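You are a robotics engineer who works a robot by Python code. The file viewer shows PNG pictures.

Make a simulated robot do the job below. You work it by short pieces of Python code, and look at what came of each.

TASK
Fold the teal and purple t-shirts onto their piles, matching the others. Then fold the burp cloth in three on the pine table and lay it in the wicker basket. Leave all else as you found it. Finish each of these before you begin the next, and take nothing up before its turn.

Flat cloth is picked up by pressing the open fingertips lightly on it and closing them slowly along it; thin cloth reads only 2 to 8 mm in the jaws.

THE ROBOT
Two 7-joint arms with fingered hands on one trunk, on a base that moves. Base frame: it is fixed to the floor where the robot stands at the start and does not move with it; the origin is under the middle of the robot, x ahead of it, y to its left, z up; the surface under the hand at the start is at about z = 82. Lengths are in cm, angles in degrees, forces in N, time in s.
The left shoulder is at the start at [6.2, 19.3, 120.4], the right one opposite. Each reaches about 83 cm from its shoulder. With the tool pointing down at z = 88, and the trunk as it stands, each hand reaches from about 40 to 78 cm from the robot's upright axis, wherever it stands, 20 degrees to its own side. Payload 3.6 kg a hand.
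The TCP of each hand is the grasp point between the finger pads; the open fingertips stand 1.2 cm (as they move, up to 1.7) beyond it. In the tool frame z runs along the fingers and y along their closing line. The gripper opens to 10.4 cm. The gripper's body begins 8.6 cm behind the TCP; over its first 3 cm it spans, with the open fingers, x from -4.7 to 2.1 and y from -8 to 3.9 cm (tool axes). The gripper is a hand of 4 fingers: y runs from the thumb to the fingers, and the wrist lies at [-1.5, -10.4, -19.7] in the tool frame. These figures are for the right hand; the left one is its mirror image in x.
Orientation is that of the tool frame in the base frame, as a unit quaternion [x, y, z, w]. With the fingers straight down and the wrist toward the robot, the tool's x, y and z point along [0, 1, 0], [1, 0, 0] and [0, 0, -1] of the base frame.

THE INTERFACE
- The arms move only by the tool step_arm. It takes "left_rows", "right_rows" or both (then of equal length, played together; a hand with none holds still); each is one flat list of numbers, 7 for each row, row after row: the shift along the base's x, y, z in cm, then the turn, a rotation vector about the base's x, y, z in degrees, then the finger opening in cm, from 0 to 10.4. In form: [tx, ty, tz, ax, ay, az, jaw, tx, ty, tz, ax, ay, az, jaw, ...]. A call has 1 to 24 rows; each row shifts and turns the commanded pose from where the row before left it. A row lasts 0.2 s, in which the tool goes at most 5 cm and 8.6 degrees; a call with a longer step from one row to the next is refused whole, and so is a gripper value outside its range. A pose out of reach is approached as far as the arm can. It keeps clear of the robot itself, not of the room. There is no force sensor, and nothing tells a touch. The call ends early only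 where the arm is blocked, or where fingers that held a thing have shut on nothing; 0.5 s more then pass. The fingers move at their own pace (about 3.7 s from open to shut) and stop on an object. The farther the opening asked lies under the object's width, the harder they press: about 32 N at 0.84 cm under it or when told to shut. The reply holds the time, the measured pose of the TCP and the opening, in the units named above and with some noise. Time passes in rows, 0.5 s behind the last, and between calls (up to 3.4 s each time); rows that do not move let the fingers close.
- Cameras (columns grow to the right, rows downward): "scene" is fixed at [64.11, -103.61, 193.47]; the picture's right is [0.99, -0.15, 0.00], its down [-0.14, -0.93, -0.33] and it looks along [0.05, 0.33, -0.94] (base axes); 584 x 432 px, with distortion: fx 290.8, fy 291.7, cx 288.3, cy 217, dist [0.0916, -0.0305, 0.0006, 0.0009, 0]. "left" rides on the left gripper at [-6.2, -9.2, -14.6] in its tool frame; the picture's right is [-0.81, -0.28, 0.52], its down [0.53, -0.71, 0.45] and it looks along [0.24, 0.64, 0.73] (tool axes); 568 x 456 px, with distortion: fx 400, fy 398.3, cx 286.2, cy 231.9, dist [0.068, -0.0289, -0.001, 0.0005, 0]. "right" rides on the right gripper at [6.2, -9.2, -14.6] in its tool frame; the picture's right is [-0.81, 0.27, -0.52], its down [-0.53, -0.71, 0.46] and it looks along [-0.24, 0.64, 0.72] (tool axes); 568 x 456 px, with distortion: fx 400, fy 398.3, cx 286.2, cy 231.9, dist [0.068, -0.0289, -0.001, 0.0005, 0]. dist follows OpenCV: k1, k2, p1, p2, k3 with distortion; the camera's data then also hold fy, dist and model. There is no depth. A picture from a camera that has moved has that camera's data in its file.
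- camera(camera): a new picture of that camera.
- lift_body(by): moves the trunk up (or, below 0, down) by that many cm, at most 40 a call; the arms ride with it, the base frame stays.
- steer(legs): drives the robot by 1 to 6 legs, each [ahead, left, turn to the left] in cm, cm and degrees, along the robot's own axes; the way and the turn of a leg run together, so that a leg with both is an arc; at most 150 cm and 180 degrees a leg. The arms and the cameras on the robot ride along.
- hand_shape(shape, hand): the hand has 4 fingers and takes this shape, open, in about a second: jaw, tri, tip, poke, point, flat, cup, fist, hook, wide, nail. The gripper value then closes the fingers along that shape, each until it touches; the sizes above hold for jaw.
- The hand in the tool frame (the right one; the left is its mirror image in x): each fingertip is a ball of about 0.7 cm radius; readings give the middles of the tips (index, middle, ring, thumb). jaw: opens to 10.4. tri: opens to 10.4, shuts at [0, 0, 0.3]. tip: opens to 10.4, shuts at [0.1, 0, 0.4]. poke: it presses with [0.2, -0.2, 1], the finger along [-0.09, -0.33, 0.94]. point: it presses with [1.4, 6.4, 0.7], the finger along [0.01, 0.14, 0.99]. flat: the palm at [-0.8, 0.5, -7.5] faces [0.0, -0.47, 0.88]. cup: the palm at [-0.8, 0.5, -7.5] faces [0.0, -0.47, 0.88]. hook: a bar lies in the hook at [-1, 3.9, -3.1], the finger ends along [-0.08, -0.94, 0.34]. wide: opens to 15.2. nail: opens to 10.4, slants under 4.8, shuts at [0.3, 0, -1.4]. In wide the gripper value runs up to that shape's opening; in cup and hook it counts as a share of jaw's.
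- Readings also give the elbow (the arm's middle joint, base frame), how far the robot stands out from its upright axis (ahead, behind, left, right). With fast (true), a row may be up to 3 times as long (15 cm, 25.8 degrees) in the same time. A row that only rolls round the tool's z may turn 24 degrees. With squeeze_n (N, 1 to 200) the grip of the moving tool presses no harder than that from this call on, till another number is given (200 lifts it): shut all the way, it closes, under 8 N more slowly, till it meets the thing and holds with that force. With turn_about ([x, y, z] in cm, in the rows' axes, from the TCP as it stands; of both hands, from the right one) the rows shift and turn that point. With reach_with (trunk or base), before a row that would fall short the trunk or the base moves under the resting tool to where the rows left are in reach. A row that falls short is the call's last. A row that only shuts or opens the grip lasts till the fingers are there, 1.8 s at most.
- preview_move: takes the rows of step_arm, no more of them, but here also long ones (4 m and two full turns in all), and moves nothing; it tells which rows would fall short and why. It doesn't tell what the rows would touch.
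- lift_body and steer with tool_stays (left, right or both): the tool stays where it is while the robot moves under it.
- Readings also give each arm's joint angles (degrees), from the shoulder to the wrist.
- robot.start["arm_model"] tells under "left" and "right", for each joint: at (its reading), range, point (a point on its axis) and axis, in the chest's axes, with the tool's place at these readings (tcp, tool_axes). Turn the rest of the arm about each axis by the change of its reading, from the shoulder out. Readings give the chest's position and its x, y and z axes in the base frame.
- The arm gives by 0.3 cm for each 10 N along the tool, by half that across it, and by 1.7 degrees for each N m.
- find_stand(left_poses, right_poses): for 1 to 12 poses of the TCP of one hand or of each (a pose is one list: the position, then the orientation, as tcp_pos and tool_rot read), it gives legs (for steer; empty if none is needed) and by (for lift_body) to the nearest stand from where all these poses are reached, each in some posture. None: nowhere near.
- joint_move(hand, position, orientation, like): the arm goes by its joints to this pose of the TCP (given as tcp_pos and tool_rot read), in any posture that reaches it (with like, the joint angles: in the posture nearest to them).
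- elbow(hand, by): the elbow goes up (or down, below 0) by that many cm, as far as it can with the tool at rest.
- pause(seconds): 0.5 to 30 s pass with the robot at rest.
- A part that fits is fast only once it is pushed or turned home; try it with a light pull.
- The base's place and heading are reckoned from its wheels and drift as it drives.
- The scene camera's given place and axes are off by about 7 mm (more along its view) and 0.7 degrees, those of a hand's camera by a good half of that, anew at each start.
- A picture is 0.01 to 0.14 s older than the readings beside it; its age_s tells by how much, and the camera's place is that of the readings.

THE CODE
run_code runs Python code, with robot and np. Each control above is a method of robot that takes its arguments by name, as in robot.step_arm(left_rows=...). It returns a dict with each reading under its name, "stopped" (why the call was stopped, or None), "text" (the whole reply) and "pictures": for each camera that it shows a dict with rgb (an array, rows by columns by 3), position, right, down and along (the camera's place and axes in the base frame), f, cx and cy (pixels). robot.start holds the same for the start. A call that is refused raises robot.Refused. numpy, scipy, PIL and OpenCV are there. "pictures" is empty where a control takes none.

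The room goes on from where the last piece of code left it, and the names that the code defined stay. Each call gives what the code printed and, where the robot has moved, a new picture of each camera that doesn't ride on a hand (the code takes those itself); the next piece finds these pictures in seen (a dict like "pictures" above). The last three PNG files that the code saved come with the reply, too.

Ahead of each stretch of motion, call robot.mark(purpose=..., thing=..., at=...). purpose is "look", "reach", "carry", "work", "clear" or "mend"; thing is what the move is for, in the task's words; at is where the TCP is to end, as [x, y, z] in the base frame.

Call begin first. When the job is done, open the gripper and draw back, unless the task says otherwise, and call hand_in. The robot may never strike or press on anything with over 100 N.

Request:
begin()

```text
The code runs in /workdir/runs/start0.
clock: 0.0
left_tcp_pos: [48.28, -4.25, 103.57]
left_tool_rot: [0.707, 0.707, 0.0, 0.0]
left_grip_width: 10.37
left_shape: jaw
left_fingertips: [[-0.59, 5.8, 0.31], [1.12, 5.87, 0.37], [2.81, 6.02, 0.02], [0.04, -5.95, 0.21]]
left_joint angles: [127.6, 17.6, -97.6, 111.5, 62.9, -85.2, 96.6]
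left_elbow: [36.2, 25.9, 126.7]
right_tcp_pos: [38.93, -43.26, 104.38]
right_tool_rot: [0.707, 0.707, 0.001, 0.001]
right_grip_width: 10.37
right_shape: jaw
right_fingertips: [[0.58, 5.76, 0.32], [-1.09, 5.81, 0.36], [-2.83, 5.89, 0.0], [-0.02, -5.87, 0.21]]
right_joint angles: [28.4, 140.0, -38.8, 122.5, -29.5, 8.2, 156.0]
right_elbow: [7.1, -40.7, 143.2]
trunk travel left (down, up): [-43.5, 10.1]
robot x, y, heading: [0.1, -0.19, 0.1]
stands out: [56.0, 26.0, 32.0, 52.0]
chest position: [4.4, -0.0, 121.24]
chest axes: [[0.9065, 0.0, -0.4221], [0.0, 1.0, 0.0], [0.4221, 0.0, 0.9065]]
at 0 s; pictures: scene
```

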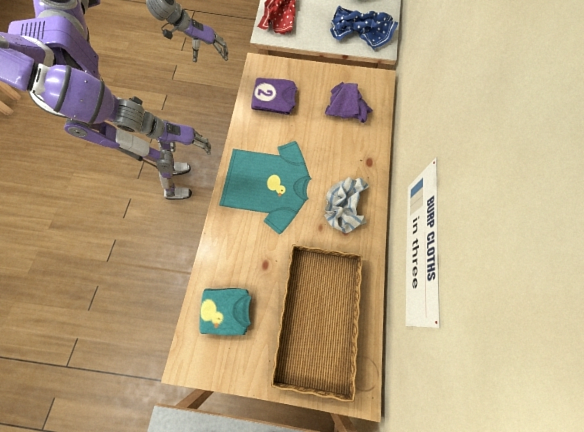

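```python
import numpy as np, cv2
from PIL import Image
print(robot.start.keys())
print(robot.start['text'] if 'text' in robot.start else '')
print(robot.start['arm_model'])
s=robot.start['pictures']['scene']
print({k:v for k,v in s.items() if k!='rgb'})
im=Image.fromarray(s['rgb'])
im.crop((150,0,450,432)).resize((1000,1440),Image.LANCZOS).save('s.png')
for c in ['left','right']:
    r=robot.camera(camera=c)
    p=r['pictures'][c]
    print({k:v for k,v in p.items() if k!='rgb'})
    Image.fromarray(p['rgb']).resize((1136,912),Image.LANCZOS).save(c+'.png')
```

```text
dict_keys(['stopped', 'text', 'clock', 'left_tcp_pos', 'left_tool_rot', 'left_grip_width', 'left_shape', 'left_fingertips', 'left_joint angles', 'left_elbow', 'right_tcp_pos', 'right_tool_rot', 'right_grip_width', 'right_shape', 'right_fingertips', 'right_joint angles', 'right_elbow', 'trunk travel left (down, up)', 'robot x, y, heading', 'stands out', 'chest position', 'chest axes', 'pictures', 'arm_model'])
clock: 0.0
left_tcp_pos: [48.28, -4.25, 103.57]
left_tool_rot: [0.707, 0.707, 0.0, 0.0]
left_grip_width: 10.37
left_shape: jaw
left_fingertips: [[-0.59, 5.8, 0.31], [1.12, 5.87, 0.37], [2.81, 6.02, 0.02], [0.04, -5.95, 0.21]]
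left_joint angles: [127.6, 17.6, -97.6, 111.5, 62.9, -85.2, 96.6]
left_elbow: [36.2, 25.9, 126.7]
right_tcp_pos: [38.93, -43.26, 104.38]
right_tool_rot: [0.707, 0.707, 0.001, 0.001]
right_grip_width: 10.37
right_shape: jaw
right_fingertips: [[0.58, 5.76, 0.32], [-1.09, 5.81, 0.36], [-2.83, 5.89, 0.0], [-0.02, -5.87, 0.21]]
right_joint angles: [28.4, 140.0, -38.8, 122.5, -29.5, 8.2, 156.0]
right_elbow: [7.1, -40.7, 143.2]
trunk travel left (down, up): [-43.5, 10.1]
robot x, y, heading: [0.1, -0.19, 0.1]
stands out: [56.0, 26.0, 32.0, 52.0]
chest position: [4.4, -0.0, 121.24]
chest axes: [[0.9065, 0.0, -0.4221], [0.0, 1.0, 0.0], [0.4221, 0.0, 0.9065]]
{'left': {'at': [127.61, 17.61, -97.62, 111.46, 62.86, -85.2, 96.59], 'range': [[-66.0, 170.0], [-23.0, 147.0], [-147.0, 147.0], [2.0, 144.0], [-164.0, 164.0], [-115.0, 115.0], [-172.0, 172.0]], 'point': [[2.0, 12.46, 0.0], [2.0, 19.26, 0.0], [9.07, 22.09, 5.44], [26.49, 25.94, 18.38], [29.06, 16.64, 18.75], [29.46, -2.75, 16.0], [34.31, -2.75, 13.41]], 'axis': [[0.0, -1.0, 0.0], [-0.6103, 0.0, 0.7922], [-0.7551, -0.3025, -0.5817], [0.5731, 0.1264, -0.8097], [-0.0202, 0.9899, 0.1402], [-0.4676, 0.1146, -0.8765], [-0.8823, -0.0001, 0.4707]], 'slides': [False, False, False, False, False, False, False], 'tcp': [47.24, -4.25, 2.51], 'tool_axes': [[-0.0002, 1.0, -0.0002], [0.9069, 0.0002, 0.4213], [0.4213, -0.0001, -0.9069]]}, 'right': {'at': [28.43, 140.01, -38.78, 122.52, -29.47, 8.24, 156.0], 'range': [[-66.0, 170.0], [-23.0, 147.0], [-147.0, 147.0], [2.0, 144.0], [-164.0, 164.0], [-115.0, 115.0], [-172.0, 172.0]], 'point': [[2.0, -12.46, 0.0], [2.0, -19.26, 0.0], [-1.41, -25.28, 6.31], [-6.82, -40.71, 21.07], [2.28, -43.59, 19.55], [20.6, -44.75, 12.74], [25.46, -44.75, 10.16]], 'axis': [[0.0, -1.0, 0.0], [-0.8794, 0.0, -0.4761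], [-0.3648, -0.6426, 0.6738], [0.3123, 0.5973, 0.7387], [0.9357, -0.0591, -0.3478], [0.1912, 0.9135, 0.3591], [0.8835, -0.0009, -0.4683]], 'slides': [False, False, False, False, False, False, False], 'tcp': [38.42, -43.26, -0.7], 'tool_axes': [[0.0008, 1.0, -0.0004], [0.9058, -0.0005, 0.4238], [0.4238, -0.0007, -0.9058]]}}
{'position': array([  64.11, -103.61,  193.47]), 'right': array([ 0.9893, -0.1457,  0.    ]), 'down': array([-0.1373, -0.9323, -0.3346]), 'along': array([ 0.0487,  0.331 , -0.9424]), 'f': 290.8, 'cx': 288.3, 'cy': 217.0, 'fy': 291.7, 'dist': array([ 0.0916, -0.0305,  0.0006,  0.0009,  0.    ]), 'model': 'radial', 'age_s': 0.033}
{'position': array([ 39.05, -10.5 , 118.19]), 'right': array([-0.2736, -0.8116, -0.5162]), 'down': array([-0.714 ,  0.531 , -0.4563]), 'along': array([ 0.6445,  0.2437, -0.7248]), 'f': 400.0, 'cx': 286.2, 'cy': 231.9, 'fy': 398.3, 'dist': array([ 0.068 , -0.0289, -0.001 ,  0.0005,  0.    ]), 'model': 'radial', 'age_s': 0.029}
{'position': array([ 29.76, -37.09, 119.01]), 'right': array([ 0.2742, -0.8091,  0.5199]), 'down': array([-0.7114, -0.5343, -0.4564]), 'along': array([ 0.647 , -0.2447, -0.7221]), 'f': 400.0, 'cx': 286.2, 'cy': 231.9, 'fy': 398.3, 'dist': array([ 0.068 , -0.0289, -0.001 ,  0.0005,  0.    ]), 'model': 'radial', 'age_s': 0.034}
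at 0 s; pictures: s.png, left.png, right.png
```

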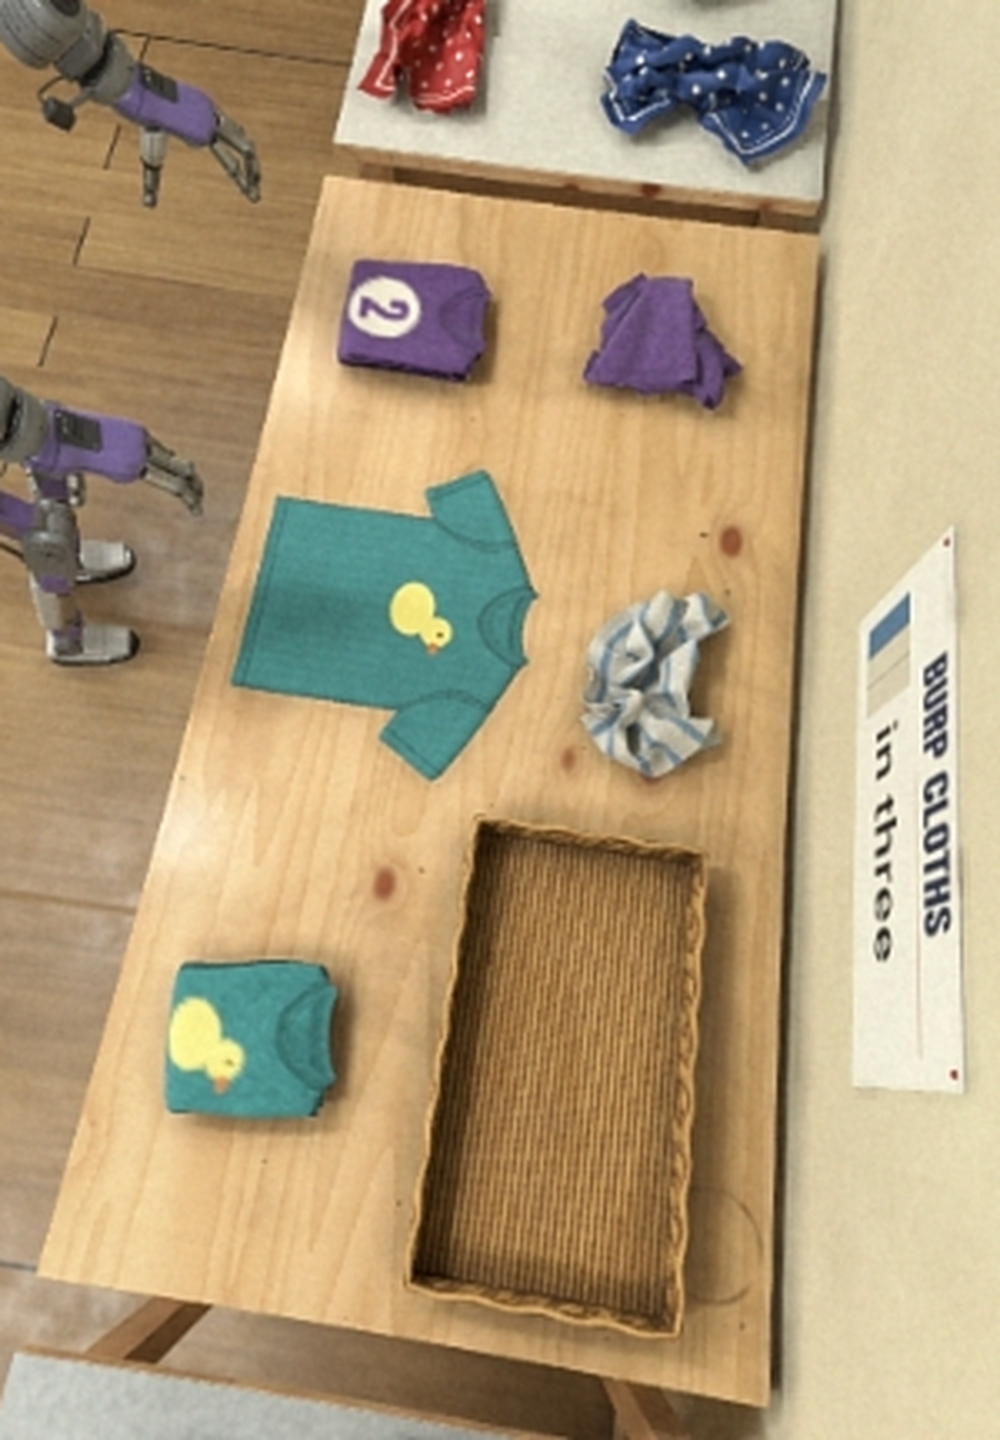

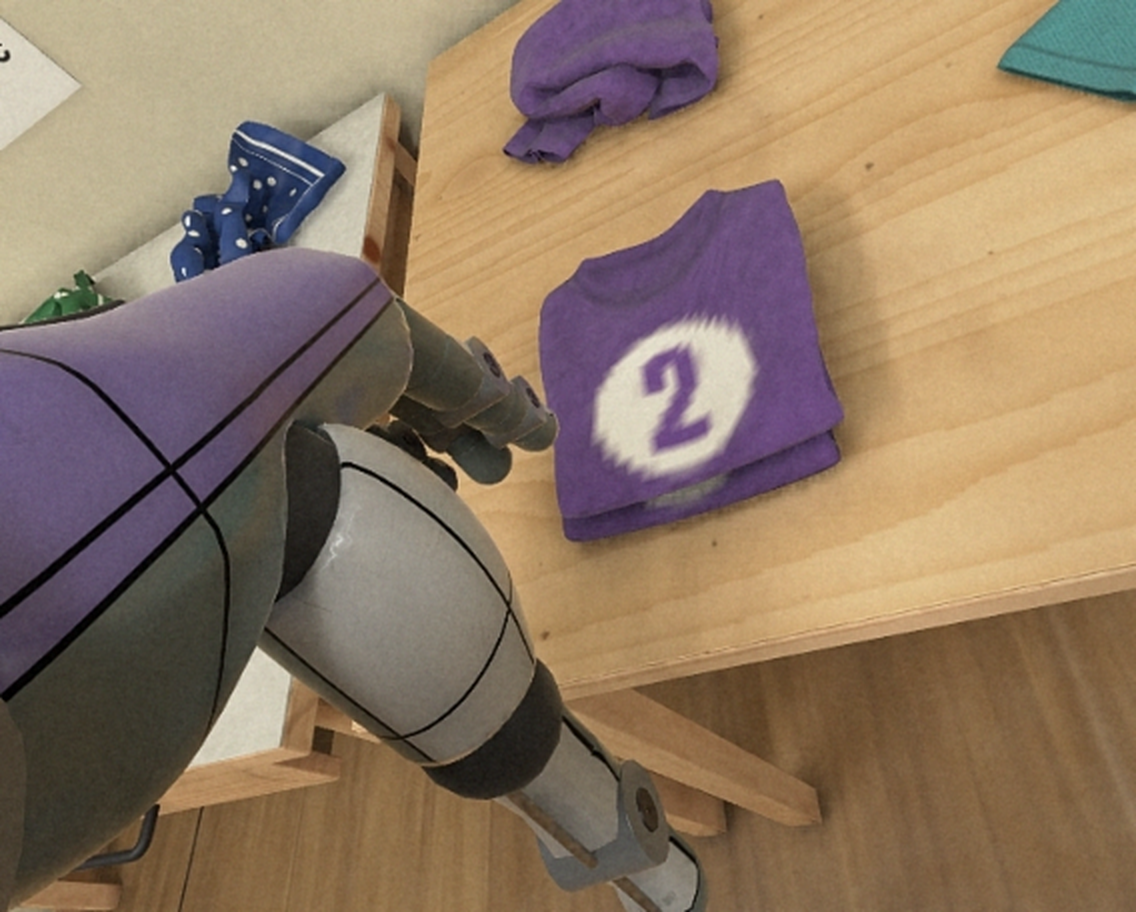

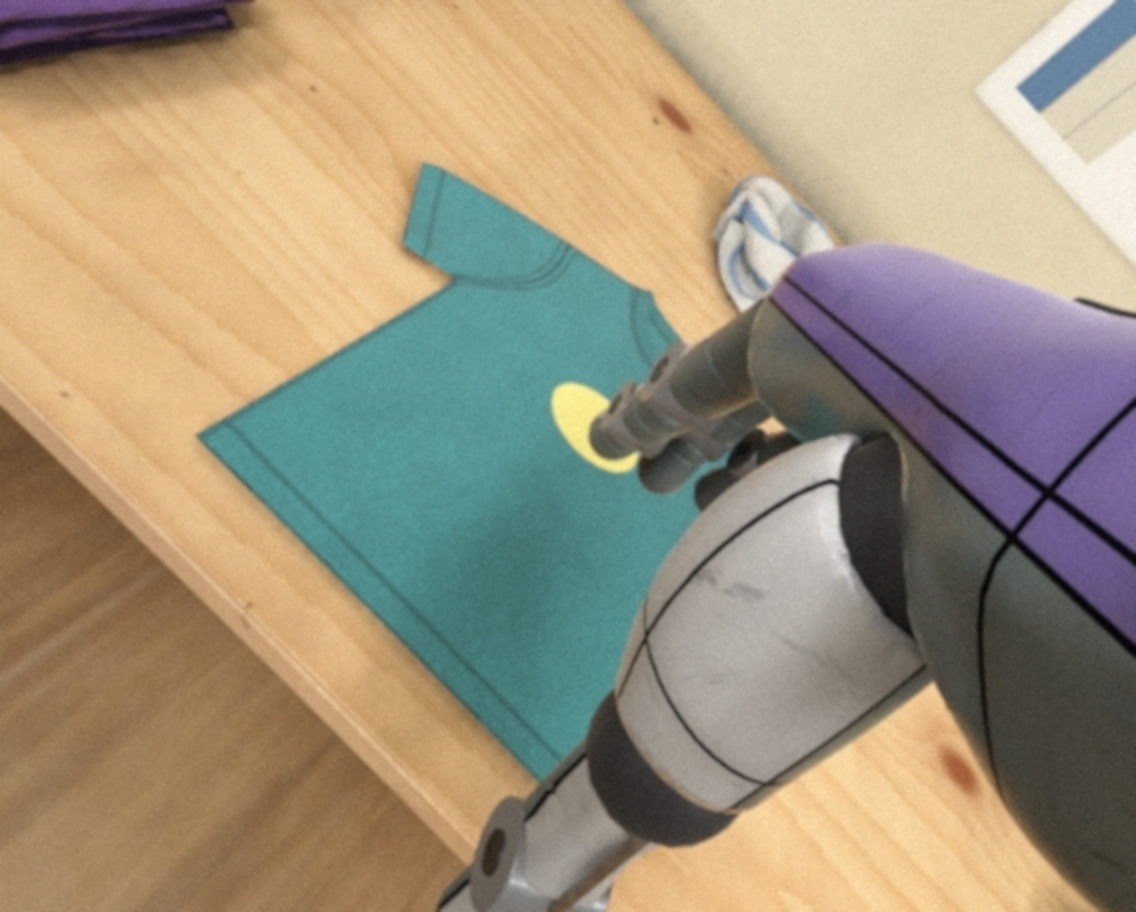

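```python
from scipy.spatial.transform import Rotation as R
def Kd(p):
    return np.array([[p['f'],0,p['cx']],[0,p.get('fy',p['f']),p['cy']],[0,0,1.]]), np.array(p.get('dist',np.zeros(5)),float)
def Rc(p): return np.array([p['right'],p['down'],p['along']],float)
def proj(p,P):
    P=np.atleast_2d(np.array(P,float)); K,d=Kd(p)
    c=(P-p['position'])@Rc(p).T
    x=c[:,0]/c[:,2]; y=c[:,1]/c[:,2]; r2=x*x+y*y
    k=1+d[0]*r2+d[1]*r2**2+d[4]*r2**3
    xd=x*k+2*d[2]*x*y+d[3]*(r2+2*x*x); yd=y*k+d[2]*(r2+2*y*y)+2*d[3]*x*y
    uv=np.stack([K[0,0]*xd+K[0,2],K[1,1]*yd+K[1,2]],1)
    uv[(c[:,2]<=0)|(r2>2.2)]=-1000
    return uv
def ray(p,uv):
    K,d=Kd(p); n=cv2.undistortPoints(np.array(uv,float).reshape(-1,1,2),K,d).reshape(-1,2)
    v=np.c_[n,np.ones(len(n))]@Rc(p); return v/np.linalg.norm(v,axis=1,keepdims=True)
def unp(p,uv,z=82.):
    v=ray(p,uv); t=(z-p['position'][2])/v[:,2]; return p['position']+v*t[:,None]
def tri(obs):
    A=np.zeros((3,3)); b=np.zeros(3)
    for p,uv in obs:
        v=ray(p,uv)[0]; M=np.eye(3)-np.outer(v,v); A+=M; b+=M@p['position']
    X=np.linalg.solve(A,b); return X,[np.round(proj(p,X)[0]-uv,1) for p,uv in obs]
def top(p,x0,x1,y0,y1,z=82.,s=12,grid=5,name=None):
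    # picture: up = +x, left = +y
    xs=x1-np.arange(int((x1-x0)*s))/s; ys=y1-np.arange(int((y1-y0)*s))/s
    X,Y=np.meshgrid(xs,ys,indexing='ij')
    uv=proj(p,np.c_[X.ravel(),Y.ravel(),np.full(X.size,z)]).astype('f4').reshape(X.shape+(2,))
    im=cv2.remap(p['rgb'],uv[...,0],uv[...,1],cv2.INTER_CUBIC)
    if grid:
        ov=im.copy()
        for x in np.arange(np.ceil(x0/grid)*grid,x1,grid):
            r=int(round((x1-x)*s)); cv2.line(ov,(0,r),(im.shape[1],r),(0,0,0),1)
        for y in np.arange(np.ceil(y0/grid)*grid,y1,grid):
            c=int(round((y1-y)*s)); cv2.line(ov,(c,0),(c,im.shape[0]),(0,0,0),1)
        im=cv2.addWeighted(ov,.25,im,.75,0)
        for x in np.arange(np.ceil(x0/grid)*grid,x1,grid):
            r=int(round((x1-x)*s)); cv2.putText(im,'%d'%x,(2,r-2),0,.45,(255,0,0),1,cv2.LINE_AA)
        for y in np.arange(np.ceil(y0/grid)*grid,y1,grid):
            c=int(round((y1-y)*s)); cv2.putText(im,'%d'%y,(c+2,12),0,.45,(0,0,255),1,cv2.LINE_AA)
    if name: Image.fromarray(im).save(name)
    return im
def cam(c): return robot.camera(camera=c)['pictures'][c]
def scene_avg(n=6):
    ps=[cam('scene') for i in range(n)]
    p=dict(ps[0]); p['rgb']=np.mean([q['rgb'] for q in ps],0).astype('u1'); return p
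S0=scene_avg(); L0=cam('left'); R0=cam('right')
top(S0,25,115,-145,25,s=9,name='a.png')
top(L0,35,105,-45,20,s=14,name='b.png')
top(R0,35,105,-85,-10,s=14,name='c.png')
```

```text
at 0 s; pictures: a.png, b.png, c.png
```

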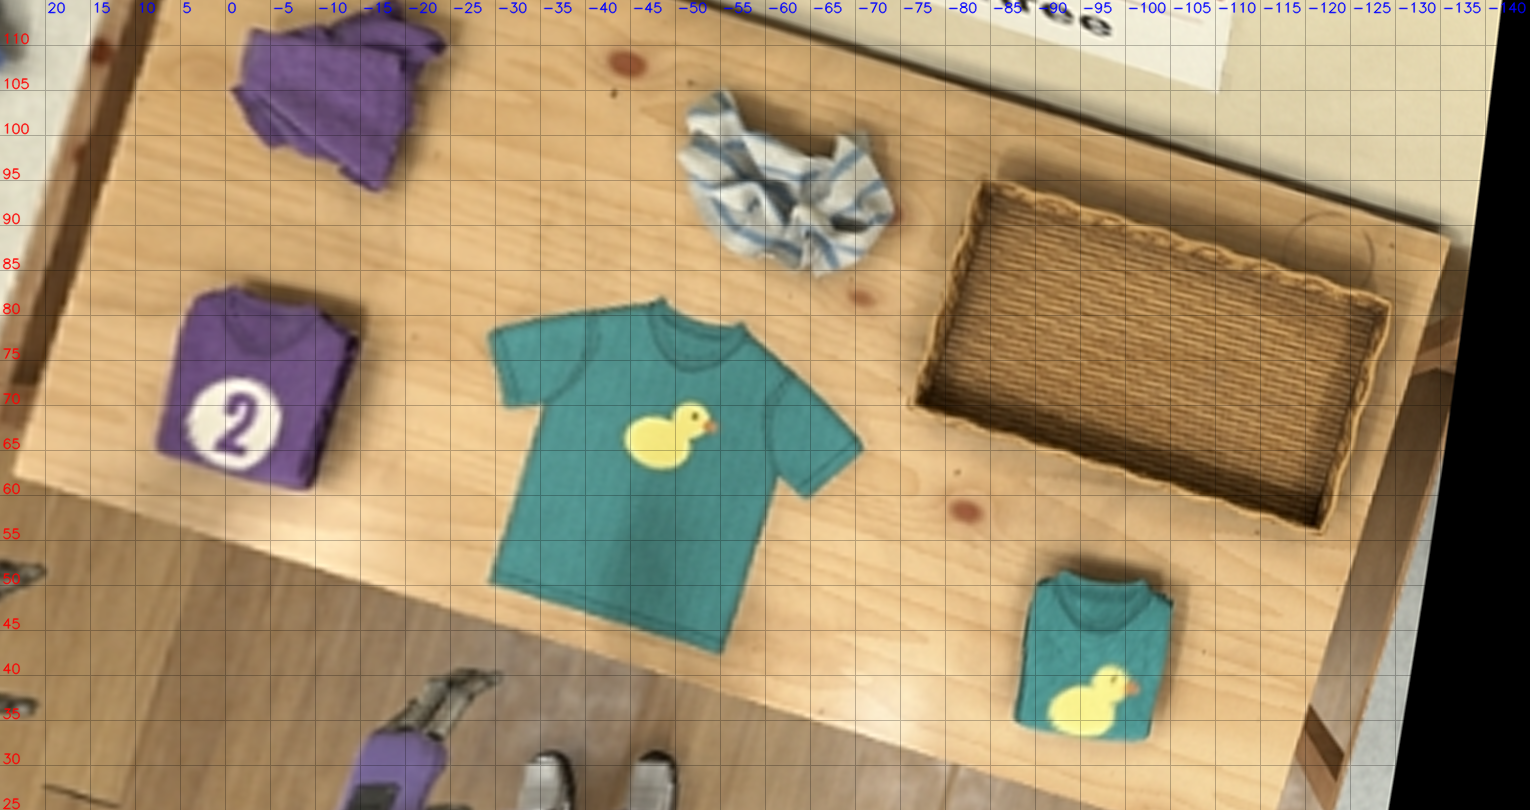

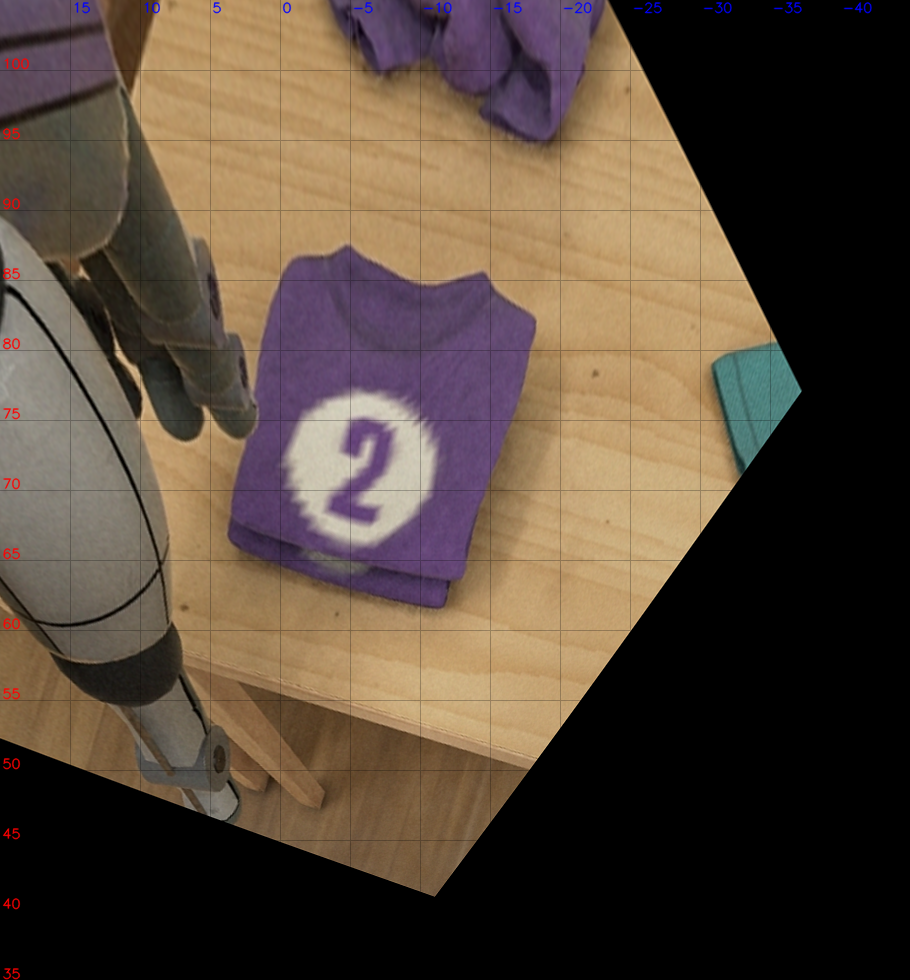

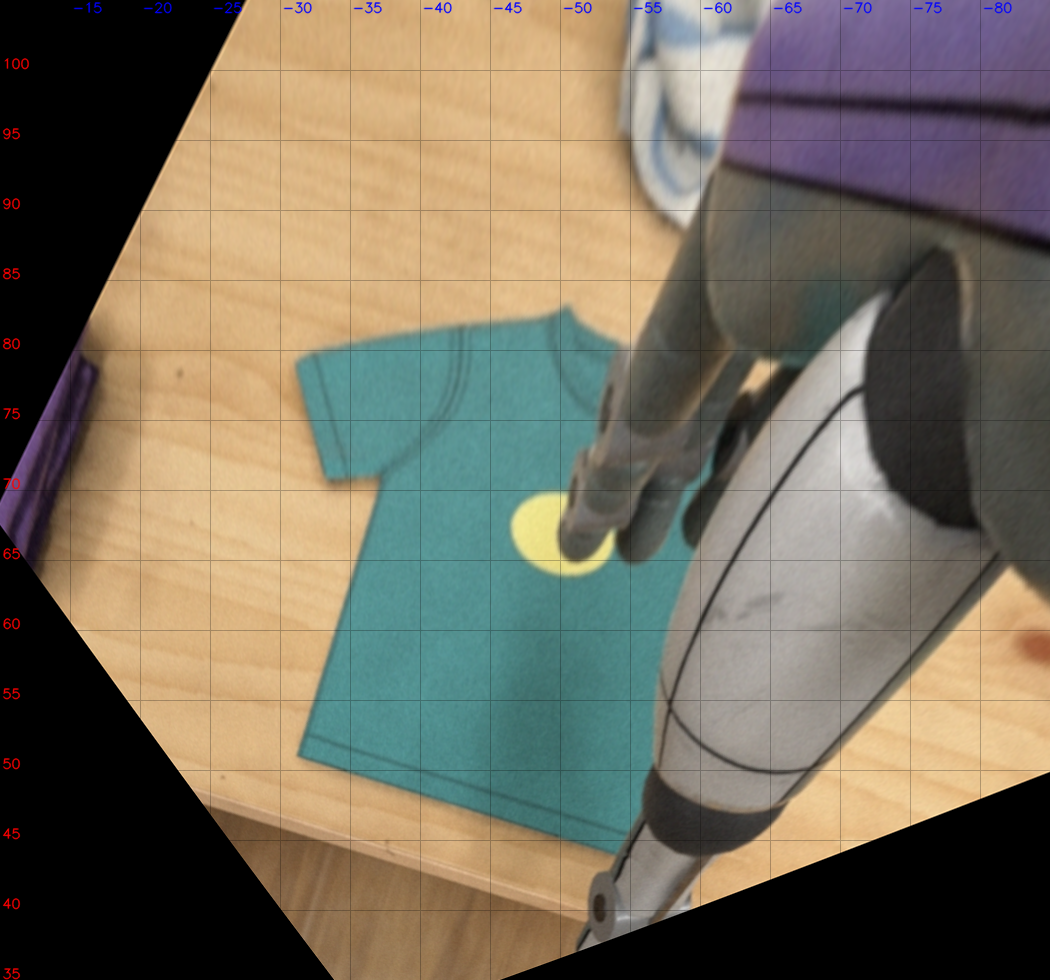

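```python
print([m for m in dir(robot) if not m.startswith('_')])
S0=scene_avg(16)
def crop(p,box,k,name=None,ticks=10):
    x0,y0,x1,y1=box
    M=np.array([[k,0,-x0*k],[0,k,-y0*k]],float)
    im=cv2.warpAffine(p['rgb'],M,(int((x1-x0)*k),int((y1-y0)*k)),flags=cv2.INTER_CUBIC)
    if ticks:
        for x in range(int(np.ceil(x0/ticks)*ticks),x1,ticks):
            c=int((x-x0)*k); cv2.line(im,(c,0),(c,8),(255,0,0),1); cv2.putText(im,str(x),(c+2,20),0,.4,(255,0,0),1,cv2.LINE_AA)
        for y in range(int(np.ceil(y0/ticks)*ticks),y1,ticks):
            c=int((y-y0)*k); cv2.line(im,(0,c),(8,c),(255,0,0),1); cv2.putText(im,str(y),(10,c+4),0,.4,(255,0,0),1,cv2.LINE_AA)
    if name: Image.fromarray(im).save(name)
    return im
a=crop(S0,(395,150,450,335),6,ticks=0); Image.fromarray(np.rot90(a)).save('a.png')
crop(S0,(180,270,275,350),10,'b.png')
crop(S0,(235,60,390,135),9,'c.png')
```

```text
['Refused', 'start']
at 0 s; pictures: a.png, b.png, c.png
```

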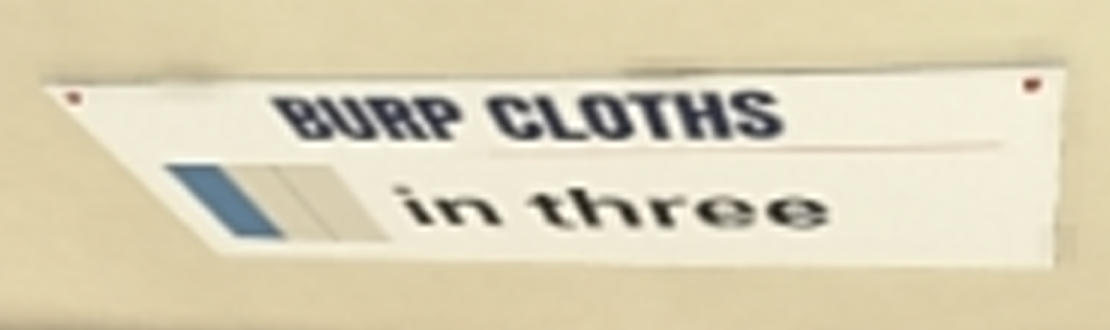

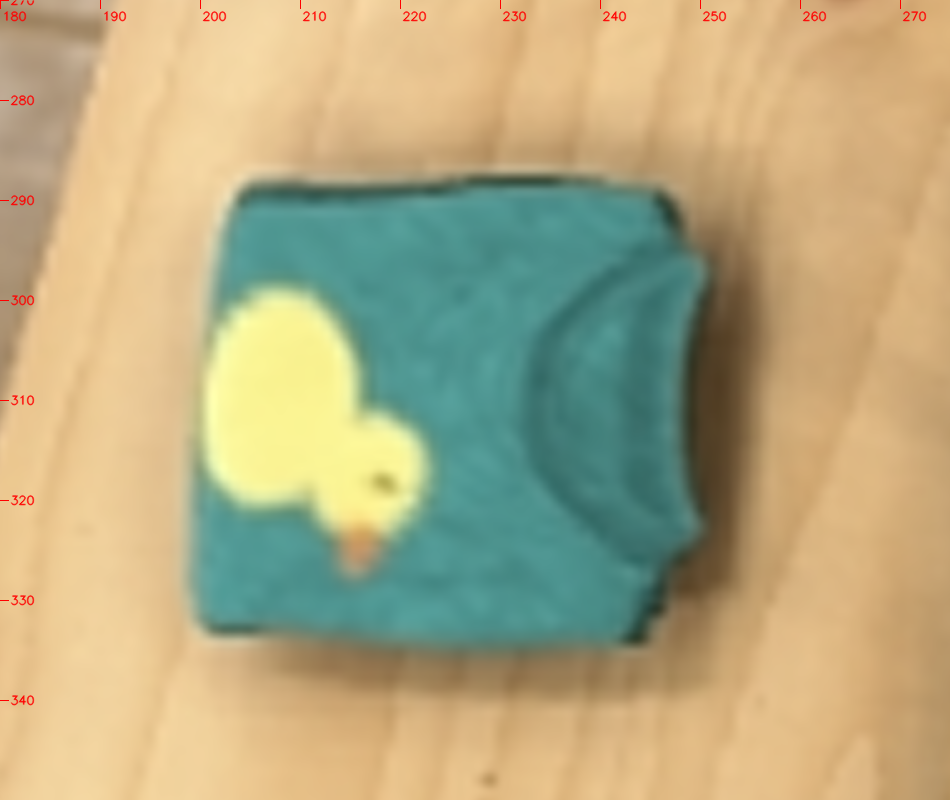

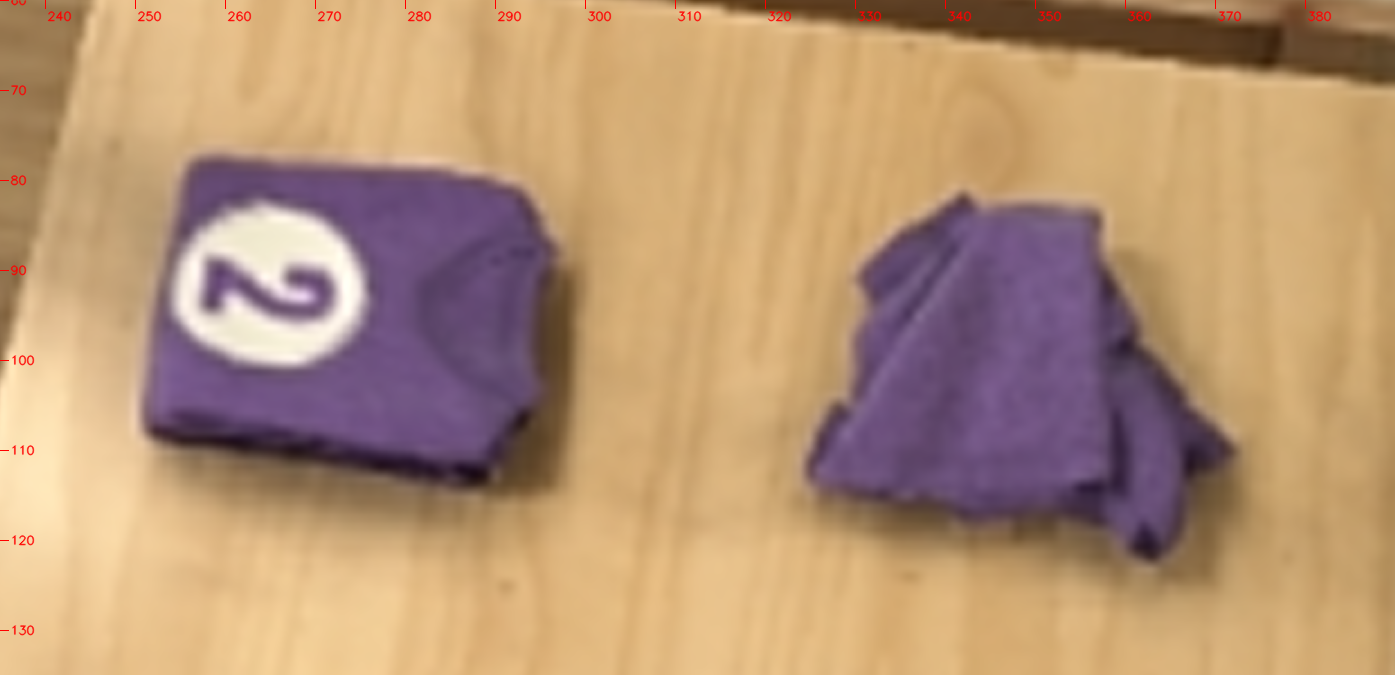

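```python
crop(S0,(210,105,330,245),8,'a.png')
crop(R0,(0,0,568,456),2.4,'b.png',ticks=20)
crop(L0,(230,0,568,360),3.5,'c.png',ticks=20)
```

```text
at 0 s; pictures: a.png, b.png, c.png
```

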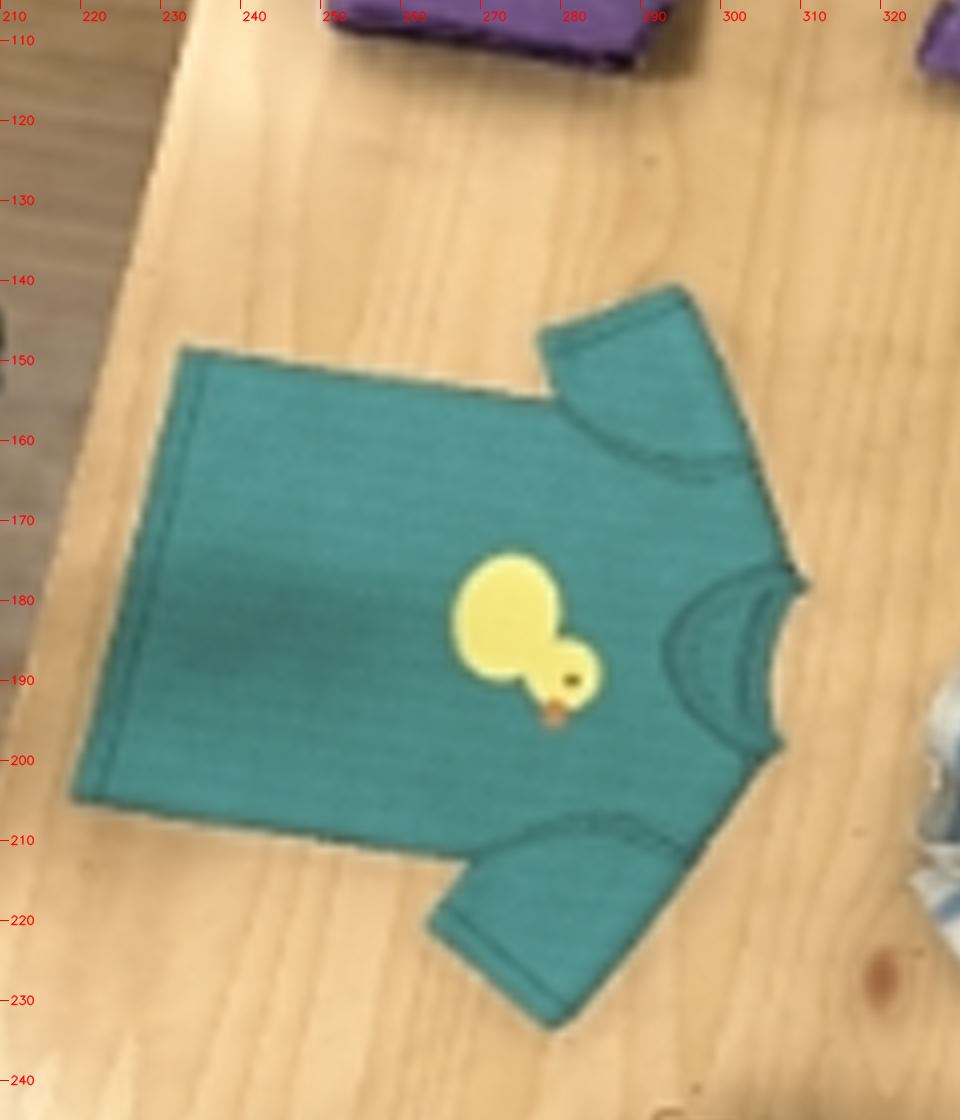

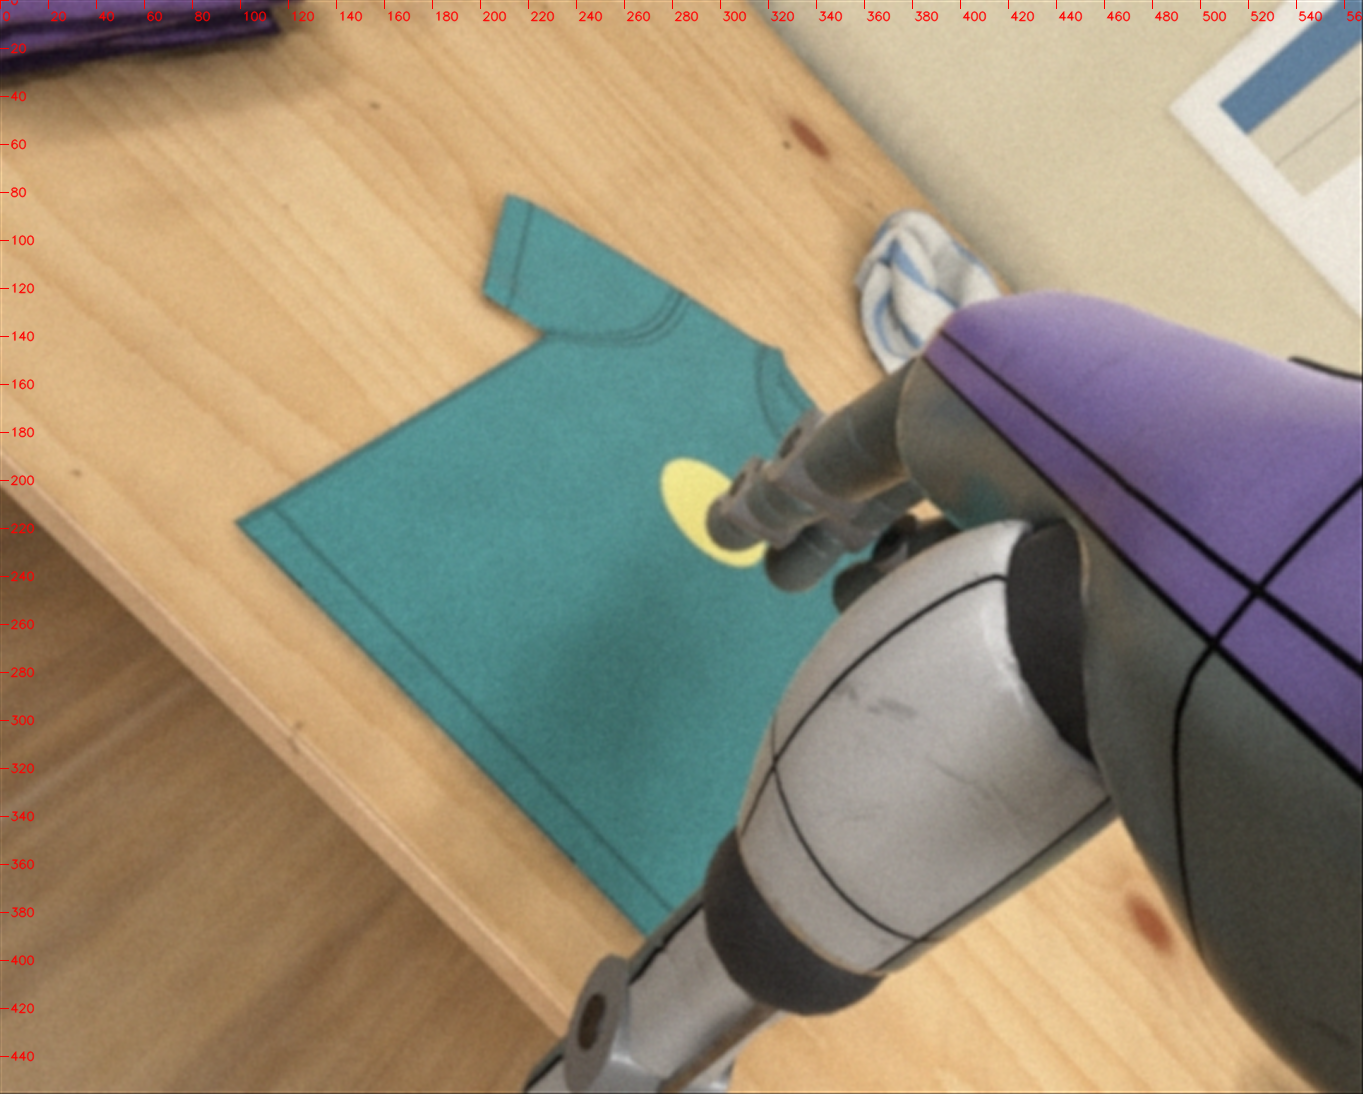

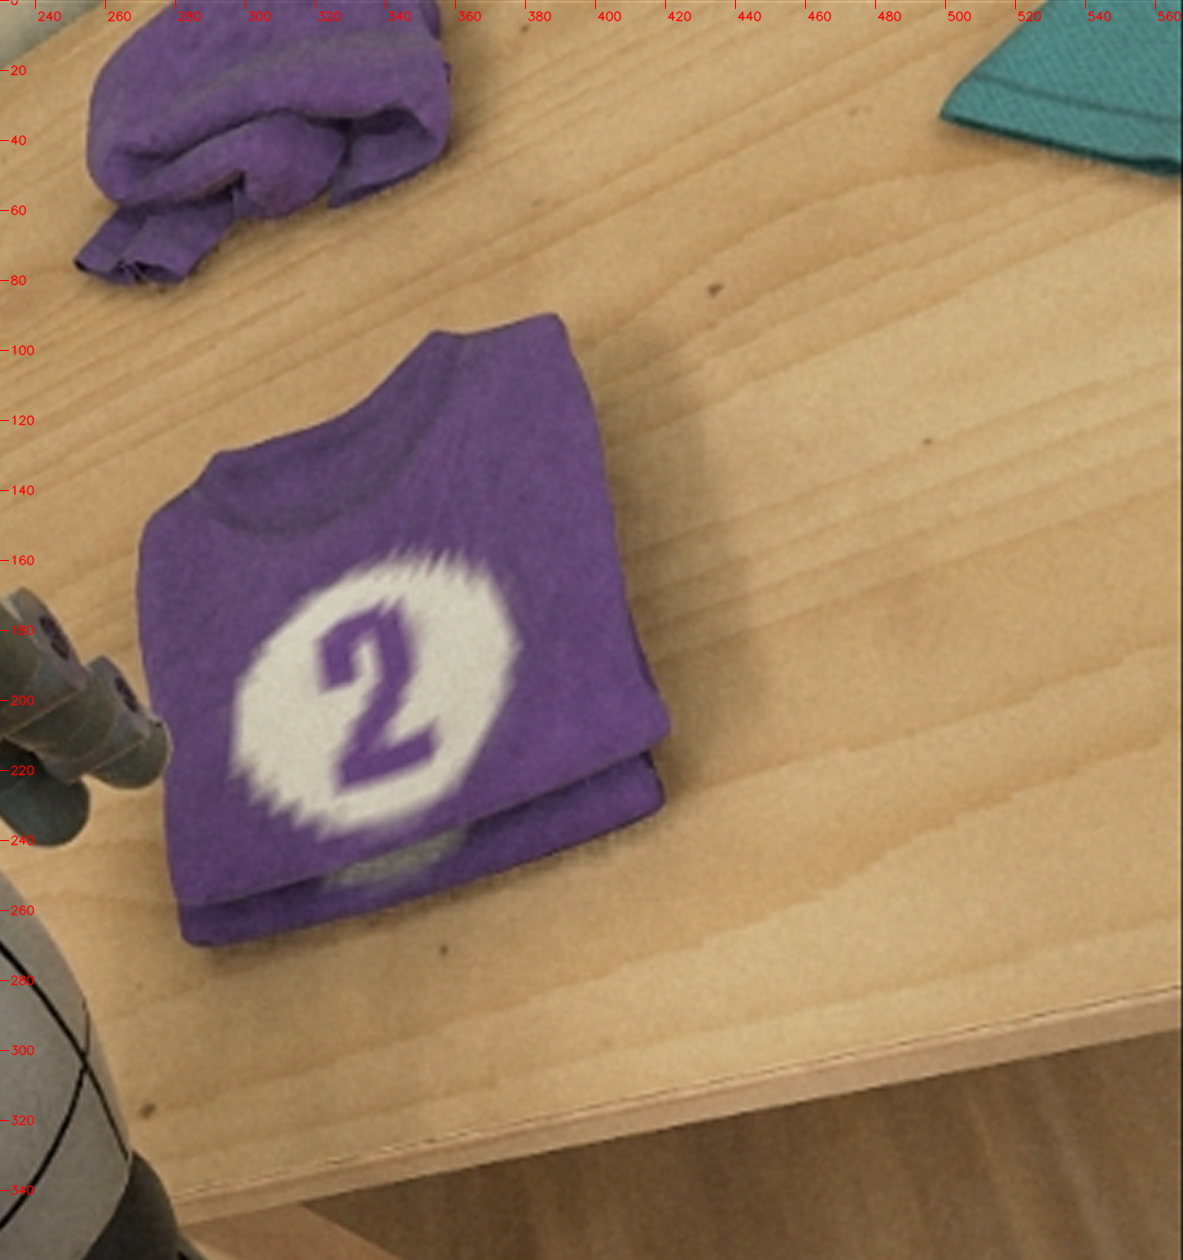

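```python
from scipy.optimize import least_squares
CAL={'scene':np.zeros(6),'left':np.zeros(6),'right':np.zeros(6)}
def fix(p,c):
    # c: shift (camera axes, cm), turn (camera axes, deg)
    q=dict(p); M=Rc(p); U,_,Vt=np.linalg.svd(M); M=U@Vt
    q['position']=p['position']+c[:3]@M
    M2=R.from_rotvec(c[3:],degrees=True).as_matrix().T@M
    q['right'],q['down'],q['along']=M2; return q
obs0={'dotA':dict(scene=(291.4,125.1),right=(155.8,43.8),left=(434,82.9)),
'slt':dict(scene=(295.1,140.3),right=(211.7,80.4),left=(498.6,33.1)),
'sll':dict(scene=(277.1,146.4),right=(200.8,122.9)),
'arm':dict(scene=(279.5,155.2),right=(227.1,139.6)),
'hem':dict(scene=(232.5,148.3),right=(97.5,217.1)),
'neck':dict(scene=(311.4,178.2),right=(325,145.4)),
'k1':dict(scene=(369.3,162.3),right=(337.1,57.9)),
'd1':dict(scene=(361.5,160.6),right=(327.5,60.4)),
'k2':dict(scene=(265.2,265.3),right=(479.2,385.4)),
'dotB':dict(right=(118.8,85.8),left=(494.9,126)),
'dotC':dict(scene=(247.7,76.3),left=(272.3,317.1)),
'dotD':dict(scene=(336,124),left=(379.7,8.3))}
P0={'scene':S0,'left':L0,'right':R0}
st=robot.start
def tipsW(r,h): return np.array(r[h+'_tcp_pos'])+R.from_quat(r[h+'_tool_rot']).apply(np.array(r[h+'_fingertips']))
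tipobs=[('right',0,(305.4,217.9)),('right',1,(330.4,235.4)),('left',0,(268,214.9)),('left',1,(244.3,230))]
for h,i,uv in tipobs: print(h,proj(P0[h],tipsW(st,h)[i]),uv)
names=list(obs0); cams=['scene','left','right']
def res(x):
    cs={c:fix(P0[c],x[6*i:6*i+6]) for i,c in enumerate(cams)}; z=x[18]; r=[]
    for j,n in enumerate(names):
        X=[x[19+2*j],x[20+2*j],z+(0.3 if n in('slt','sll','arm','hem','neck') else 0)]
        for c,uv in obs0[n].items(): r+=list((proj(cs[c],X)[0]-uv)/(0.4 if c=='scene' else 1.0))
    for h,i,uv in tipobs: r+=list((proj(cs[h],tipsW(st,h)[i])[0]-uv)/2.)
    r+=list(x[:3]/.6)+list(x[3:6]/.6)
    for i in (1,2): r+=list(x[6*i:6*i+3]/.3)+list(x[6*i+3:6*i+6]/.3)
    r.append((z-82)/.5); return np.array(r)
x0=np.r_[np.zeros(18),82,np.concatenate([unp(P0[list(obs0[n])[-1]],obs0[n][list(obs0[n])[-1]])[0,:2] for n in names])]
sol=least_squares(res,x0); print(np.round(sol.x[:19],2)); print(np.round(sol.fun,1))
for i,c in enumerate(cams): CAL[c]=sol.x[6*i:6*i+6]
Sf=fix(S0,CAL['scene']); zt=sol.x[18]
for n,uv in dict(fl=(247.3,53),fr=(161.3,382.5),br=(380.5,421.5),bl=(395.5,70.7)).items(): print(n,unp(Sf,uv,zt))
```

```text
right [[301.84629051 216.93217098]] (305.4, 217.9)
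right [[325.67396319 232.88847559]] (330.4, 235.4)
left [[267.93832514 215.27177981]] (268, 214.9)
left [[243.74968648 231.39728012]] (244.3, 230)
[-2.100e-01  1.200e-01 -2.400e-01 -4.800e-01  4.500e-01 -2.400e-01
 -5.000e-02  3.000e-02 -1.400e-01 -6.000e-02  1.500e-01  8.000e-02
 -1.500e-01 -1.000e-01  1.500e-01  3.000e-02 -1.600e-01 -5.000e-02
  8.197e+01]
[ 0.2 -0.1 -0.2  0.1  0.1 -0.   0.1  0.1 -0.6  0.2 -0.1 -0.5  0.1  1.5
 -0.6 -0.6 -0.7 -0.8  0.9 -0.3  0.2 -0.2 -0.   0.2 -0.1 -0.1  0.1 -0.1
  0.2 -0.2 -0.2  0.4 -0.  -0.7  0.5  0.4 -0.4  0.3 -0.1 -0.4  0.2 -0.
 -0.   0.2  0.2  0.3 -0.1  0.1  0.3 -0.2  0.4  0.4  0.2  0.4 -0.3 -0.3
 -0.  -0.3 -0.2  0.2 -0.4  0.2 -0.4 -0.8  0.7 -0.4 -0.2  0.1 -0.5 -0.2
  0.5  0.3 -0.5 -0.3  0.5  0.1 -0.5 -0.2 -0.1]
fl [[62.74684615 20.73448913 81.97420468]]
fr [[  20.77795715 -116.53992741   81.97420468]]
br [[  89.44111074 -137.49603606   81.97420468]]
bl [[ 1.31565253e+02 -1.24864033e-01  8.19742047e+01]]
at 0 s; pictures: none, as the robot has not moved
```

```python
# table frame: u away from robot, v to the left.  base = ODO_R*(T)+ODO_t
ODO={'yaw':-17.0,'t':np.zeros(3)}
def RB(): return R.from_euler('z',ODO['yaw'],degrees=True)
def T2B(p): return RB().apply(np.array(p,float))+ODO['t']
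def B2T(p): return RB().inv().apply(np.array(p,float)-ODO['t'])
def camT(p):
    q=dict(p); q['position']=B2T(p['position'])
    for k in('right','down','along'): q[k]=RB().inv().apply(p[k])
    return q
SC=camT(fix(S0,CAL['scene']))
def scene(n=6):
    q=dict(SC); q['rgb']=scene_avg(n)['rgb']; return q
def hcam(h,n=1):
    ps=[cam(h) for i in range(n)]
    p=dict(ps[0]); p['rgb']=np.mean([q['rgb'] for q in ps],0).astype('u1')
    p['position']=np.mean([q['position'] for q in ps],0)
    q=camT(fix(p,CAL[h])); q['raw']=p; return q
ZT=82.0
L0T=camT(fix(L0,CAL['left'])); R0T=camT(fix(R0,CAL['right']))
top(SC,48,130,-110,42,s=10,name='a.png')
sh=dict(hemL=(232.5,148.3),armL=(279.5,155.2),slL=(277.1,146.4),stL=(295.1,140.3),nL=(311.4,178.2),nR=(308.2,198.3),stR=(279.4,234.2),slR=(263,220.3),armR=(268.5,212.2),hemR=(218.5,205))
for k,uv in sh.items(): print(k,np.round(unp(SC,uv,82.3)[0],1))
# purple pile top corners
for n,a,b in [('nearR',(251,106),(421,208)),('neckR',(294.5,104),(354,94)),('neckL',(297,88),(292,129)),('nearL',(256,77.5),(281,258))]:
    print(n,tri([(SC,a),(L0T,b)]))
for n,uv in dict(nl=(204,289),nr=(199.5,333),fr=(244,334.5),fl=(246.5,289),nkL=(251,296),nkR=(250.3,323)).items(): print(n,np.round(unp(SC,uv,85)[0],1))
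for c in ['left','right']: print(B2T(st[c+'_tcp_pos']))
```

```text
hemL [ 57.7 -14.8  82.3]
armL [ 78.5 -14.9  82.3]
slL [ 76.7 -10.8  82.3]
stL [84.1 -6.5 82.3]
nL [ 93.6 -23.7  82.3]
nR [ 93.5 -33.   82.3]
stR [ 84.2 -50.   82.3]
slR [ 76.7 -45.3  82.3]
armR [ 78.3 -41.6  82.3]
hemR [ 57.6 -41.7  82.3]
nearR (array([62.34378775,  5.69090874, 85.41707894]), [array([ 0.1, -0.1]), array([0.4, 0.2])])
neckR (array([81.38607689,  9.88550132, 85.5486587 ]), [array([ 0.1, -0.3]), array([1. , 0.3])])
neckL (array([81.17547076, 19.0847135 , 85.01015081]), [array([ 0.1, -0.2]), array([0.7, 0.2])])
nearL (array([61.73148303, 21.10824958, 85.55268385]), [array([-0. ,  0.1]), array([-0.5, -0.2])])
nl [ 60.9 -74.9  85. ]
nr [ 63.1 -89.2  85. ]
fr [ 78.1 -87.5  85. ]
fl [ 75.9 -72.8  85. ]
nkL [ 78.  -74.9  85. ]
nkR [ 79.5 -83.7  85. ]
[ 47.41297336  10.05141069 103.57      ]
[ 49.8769441  -29.98771328 104.38      ]
at 0 s; pictures: a.png
```

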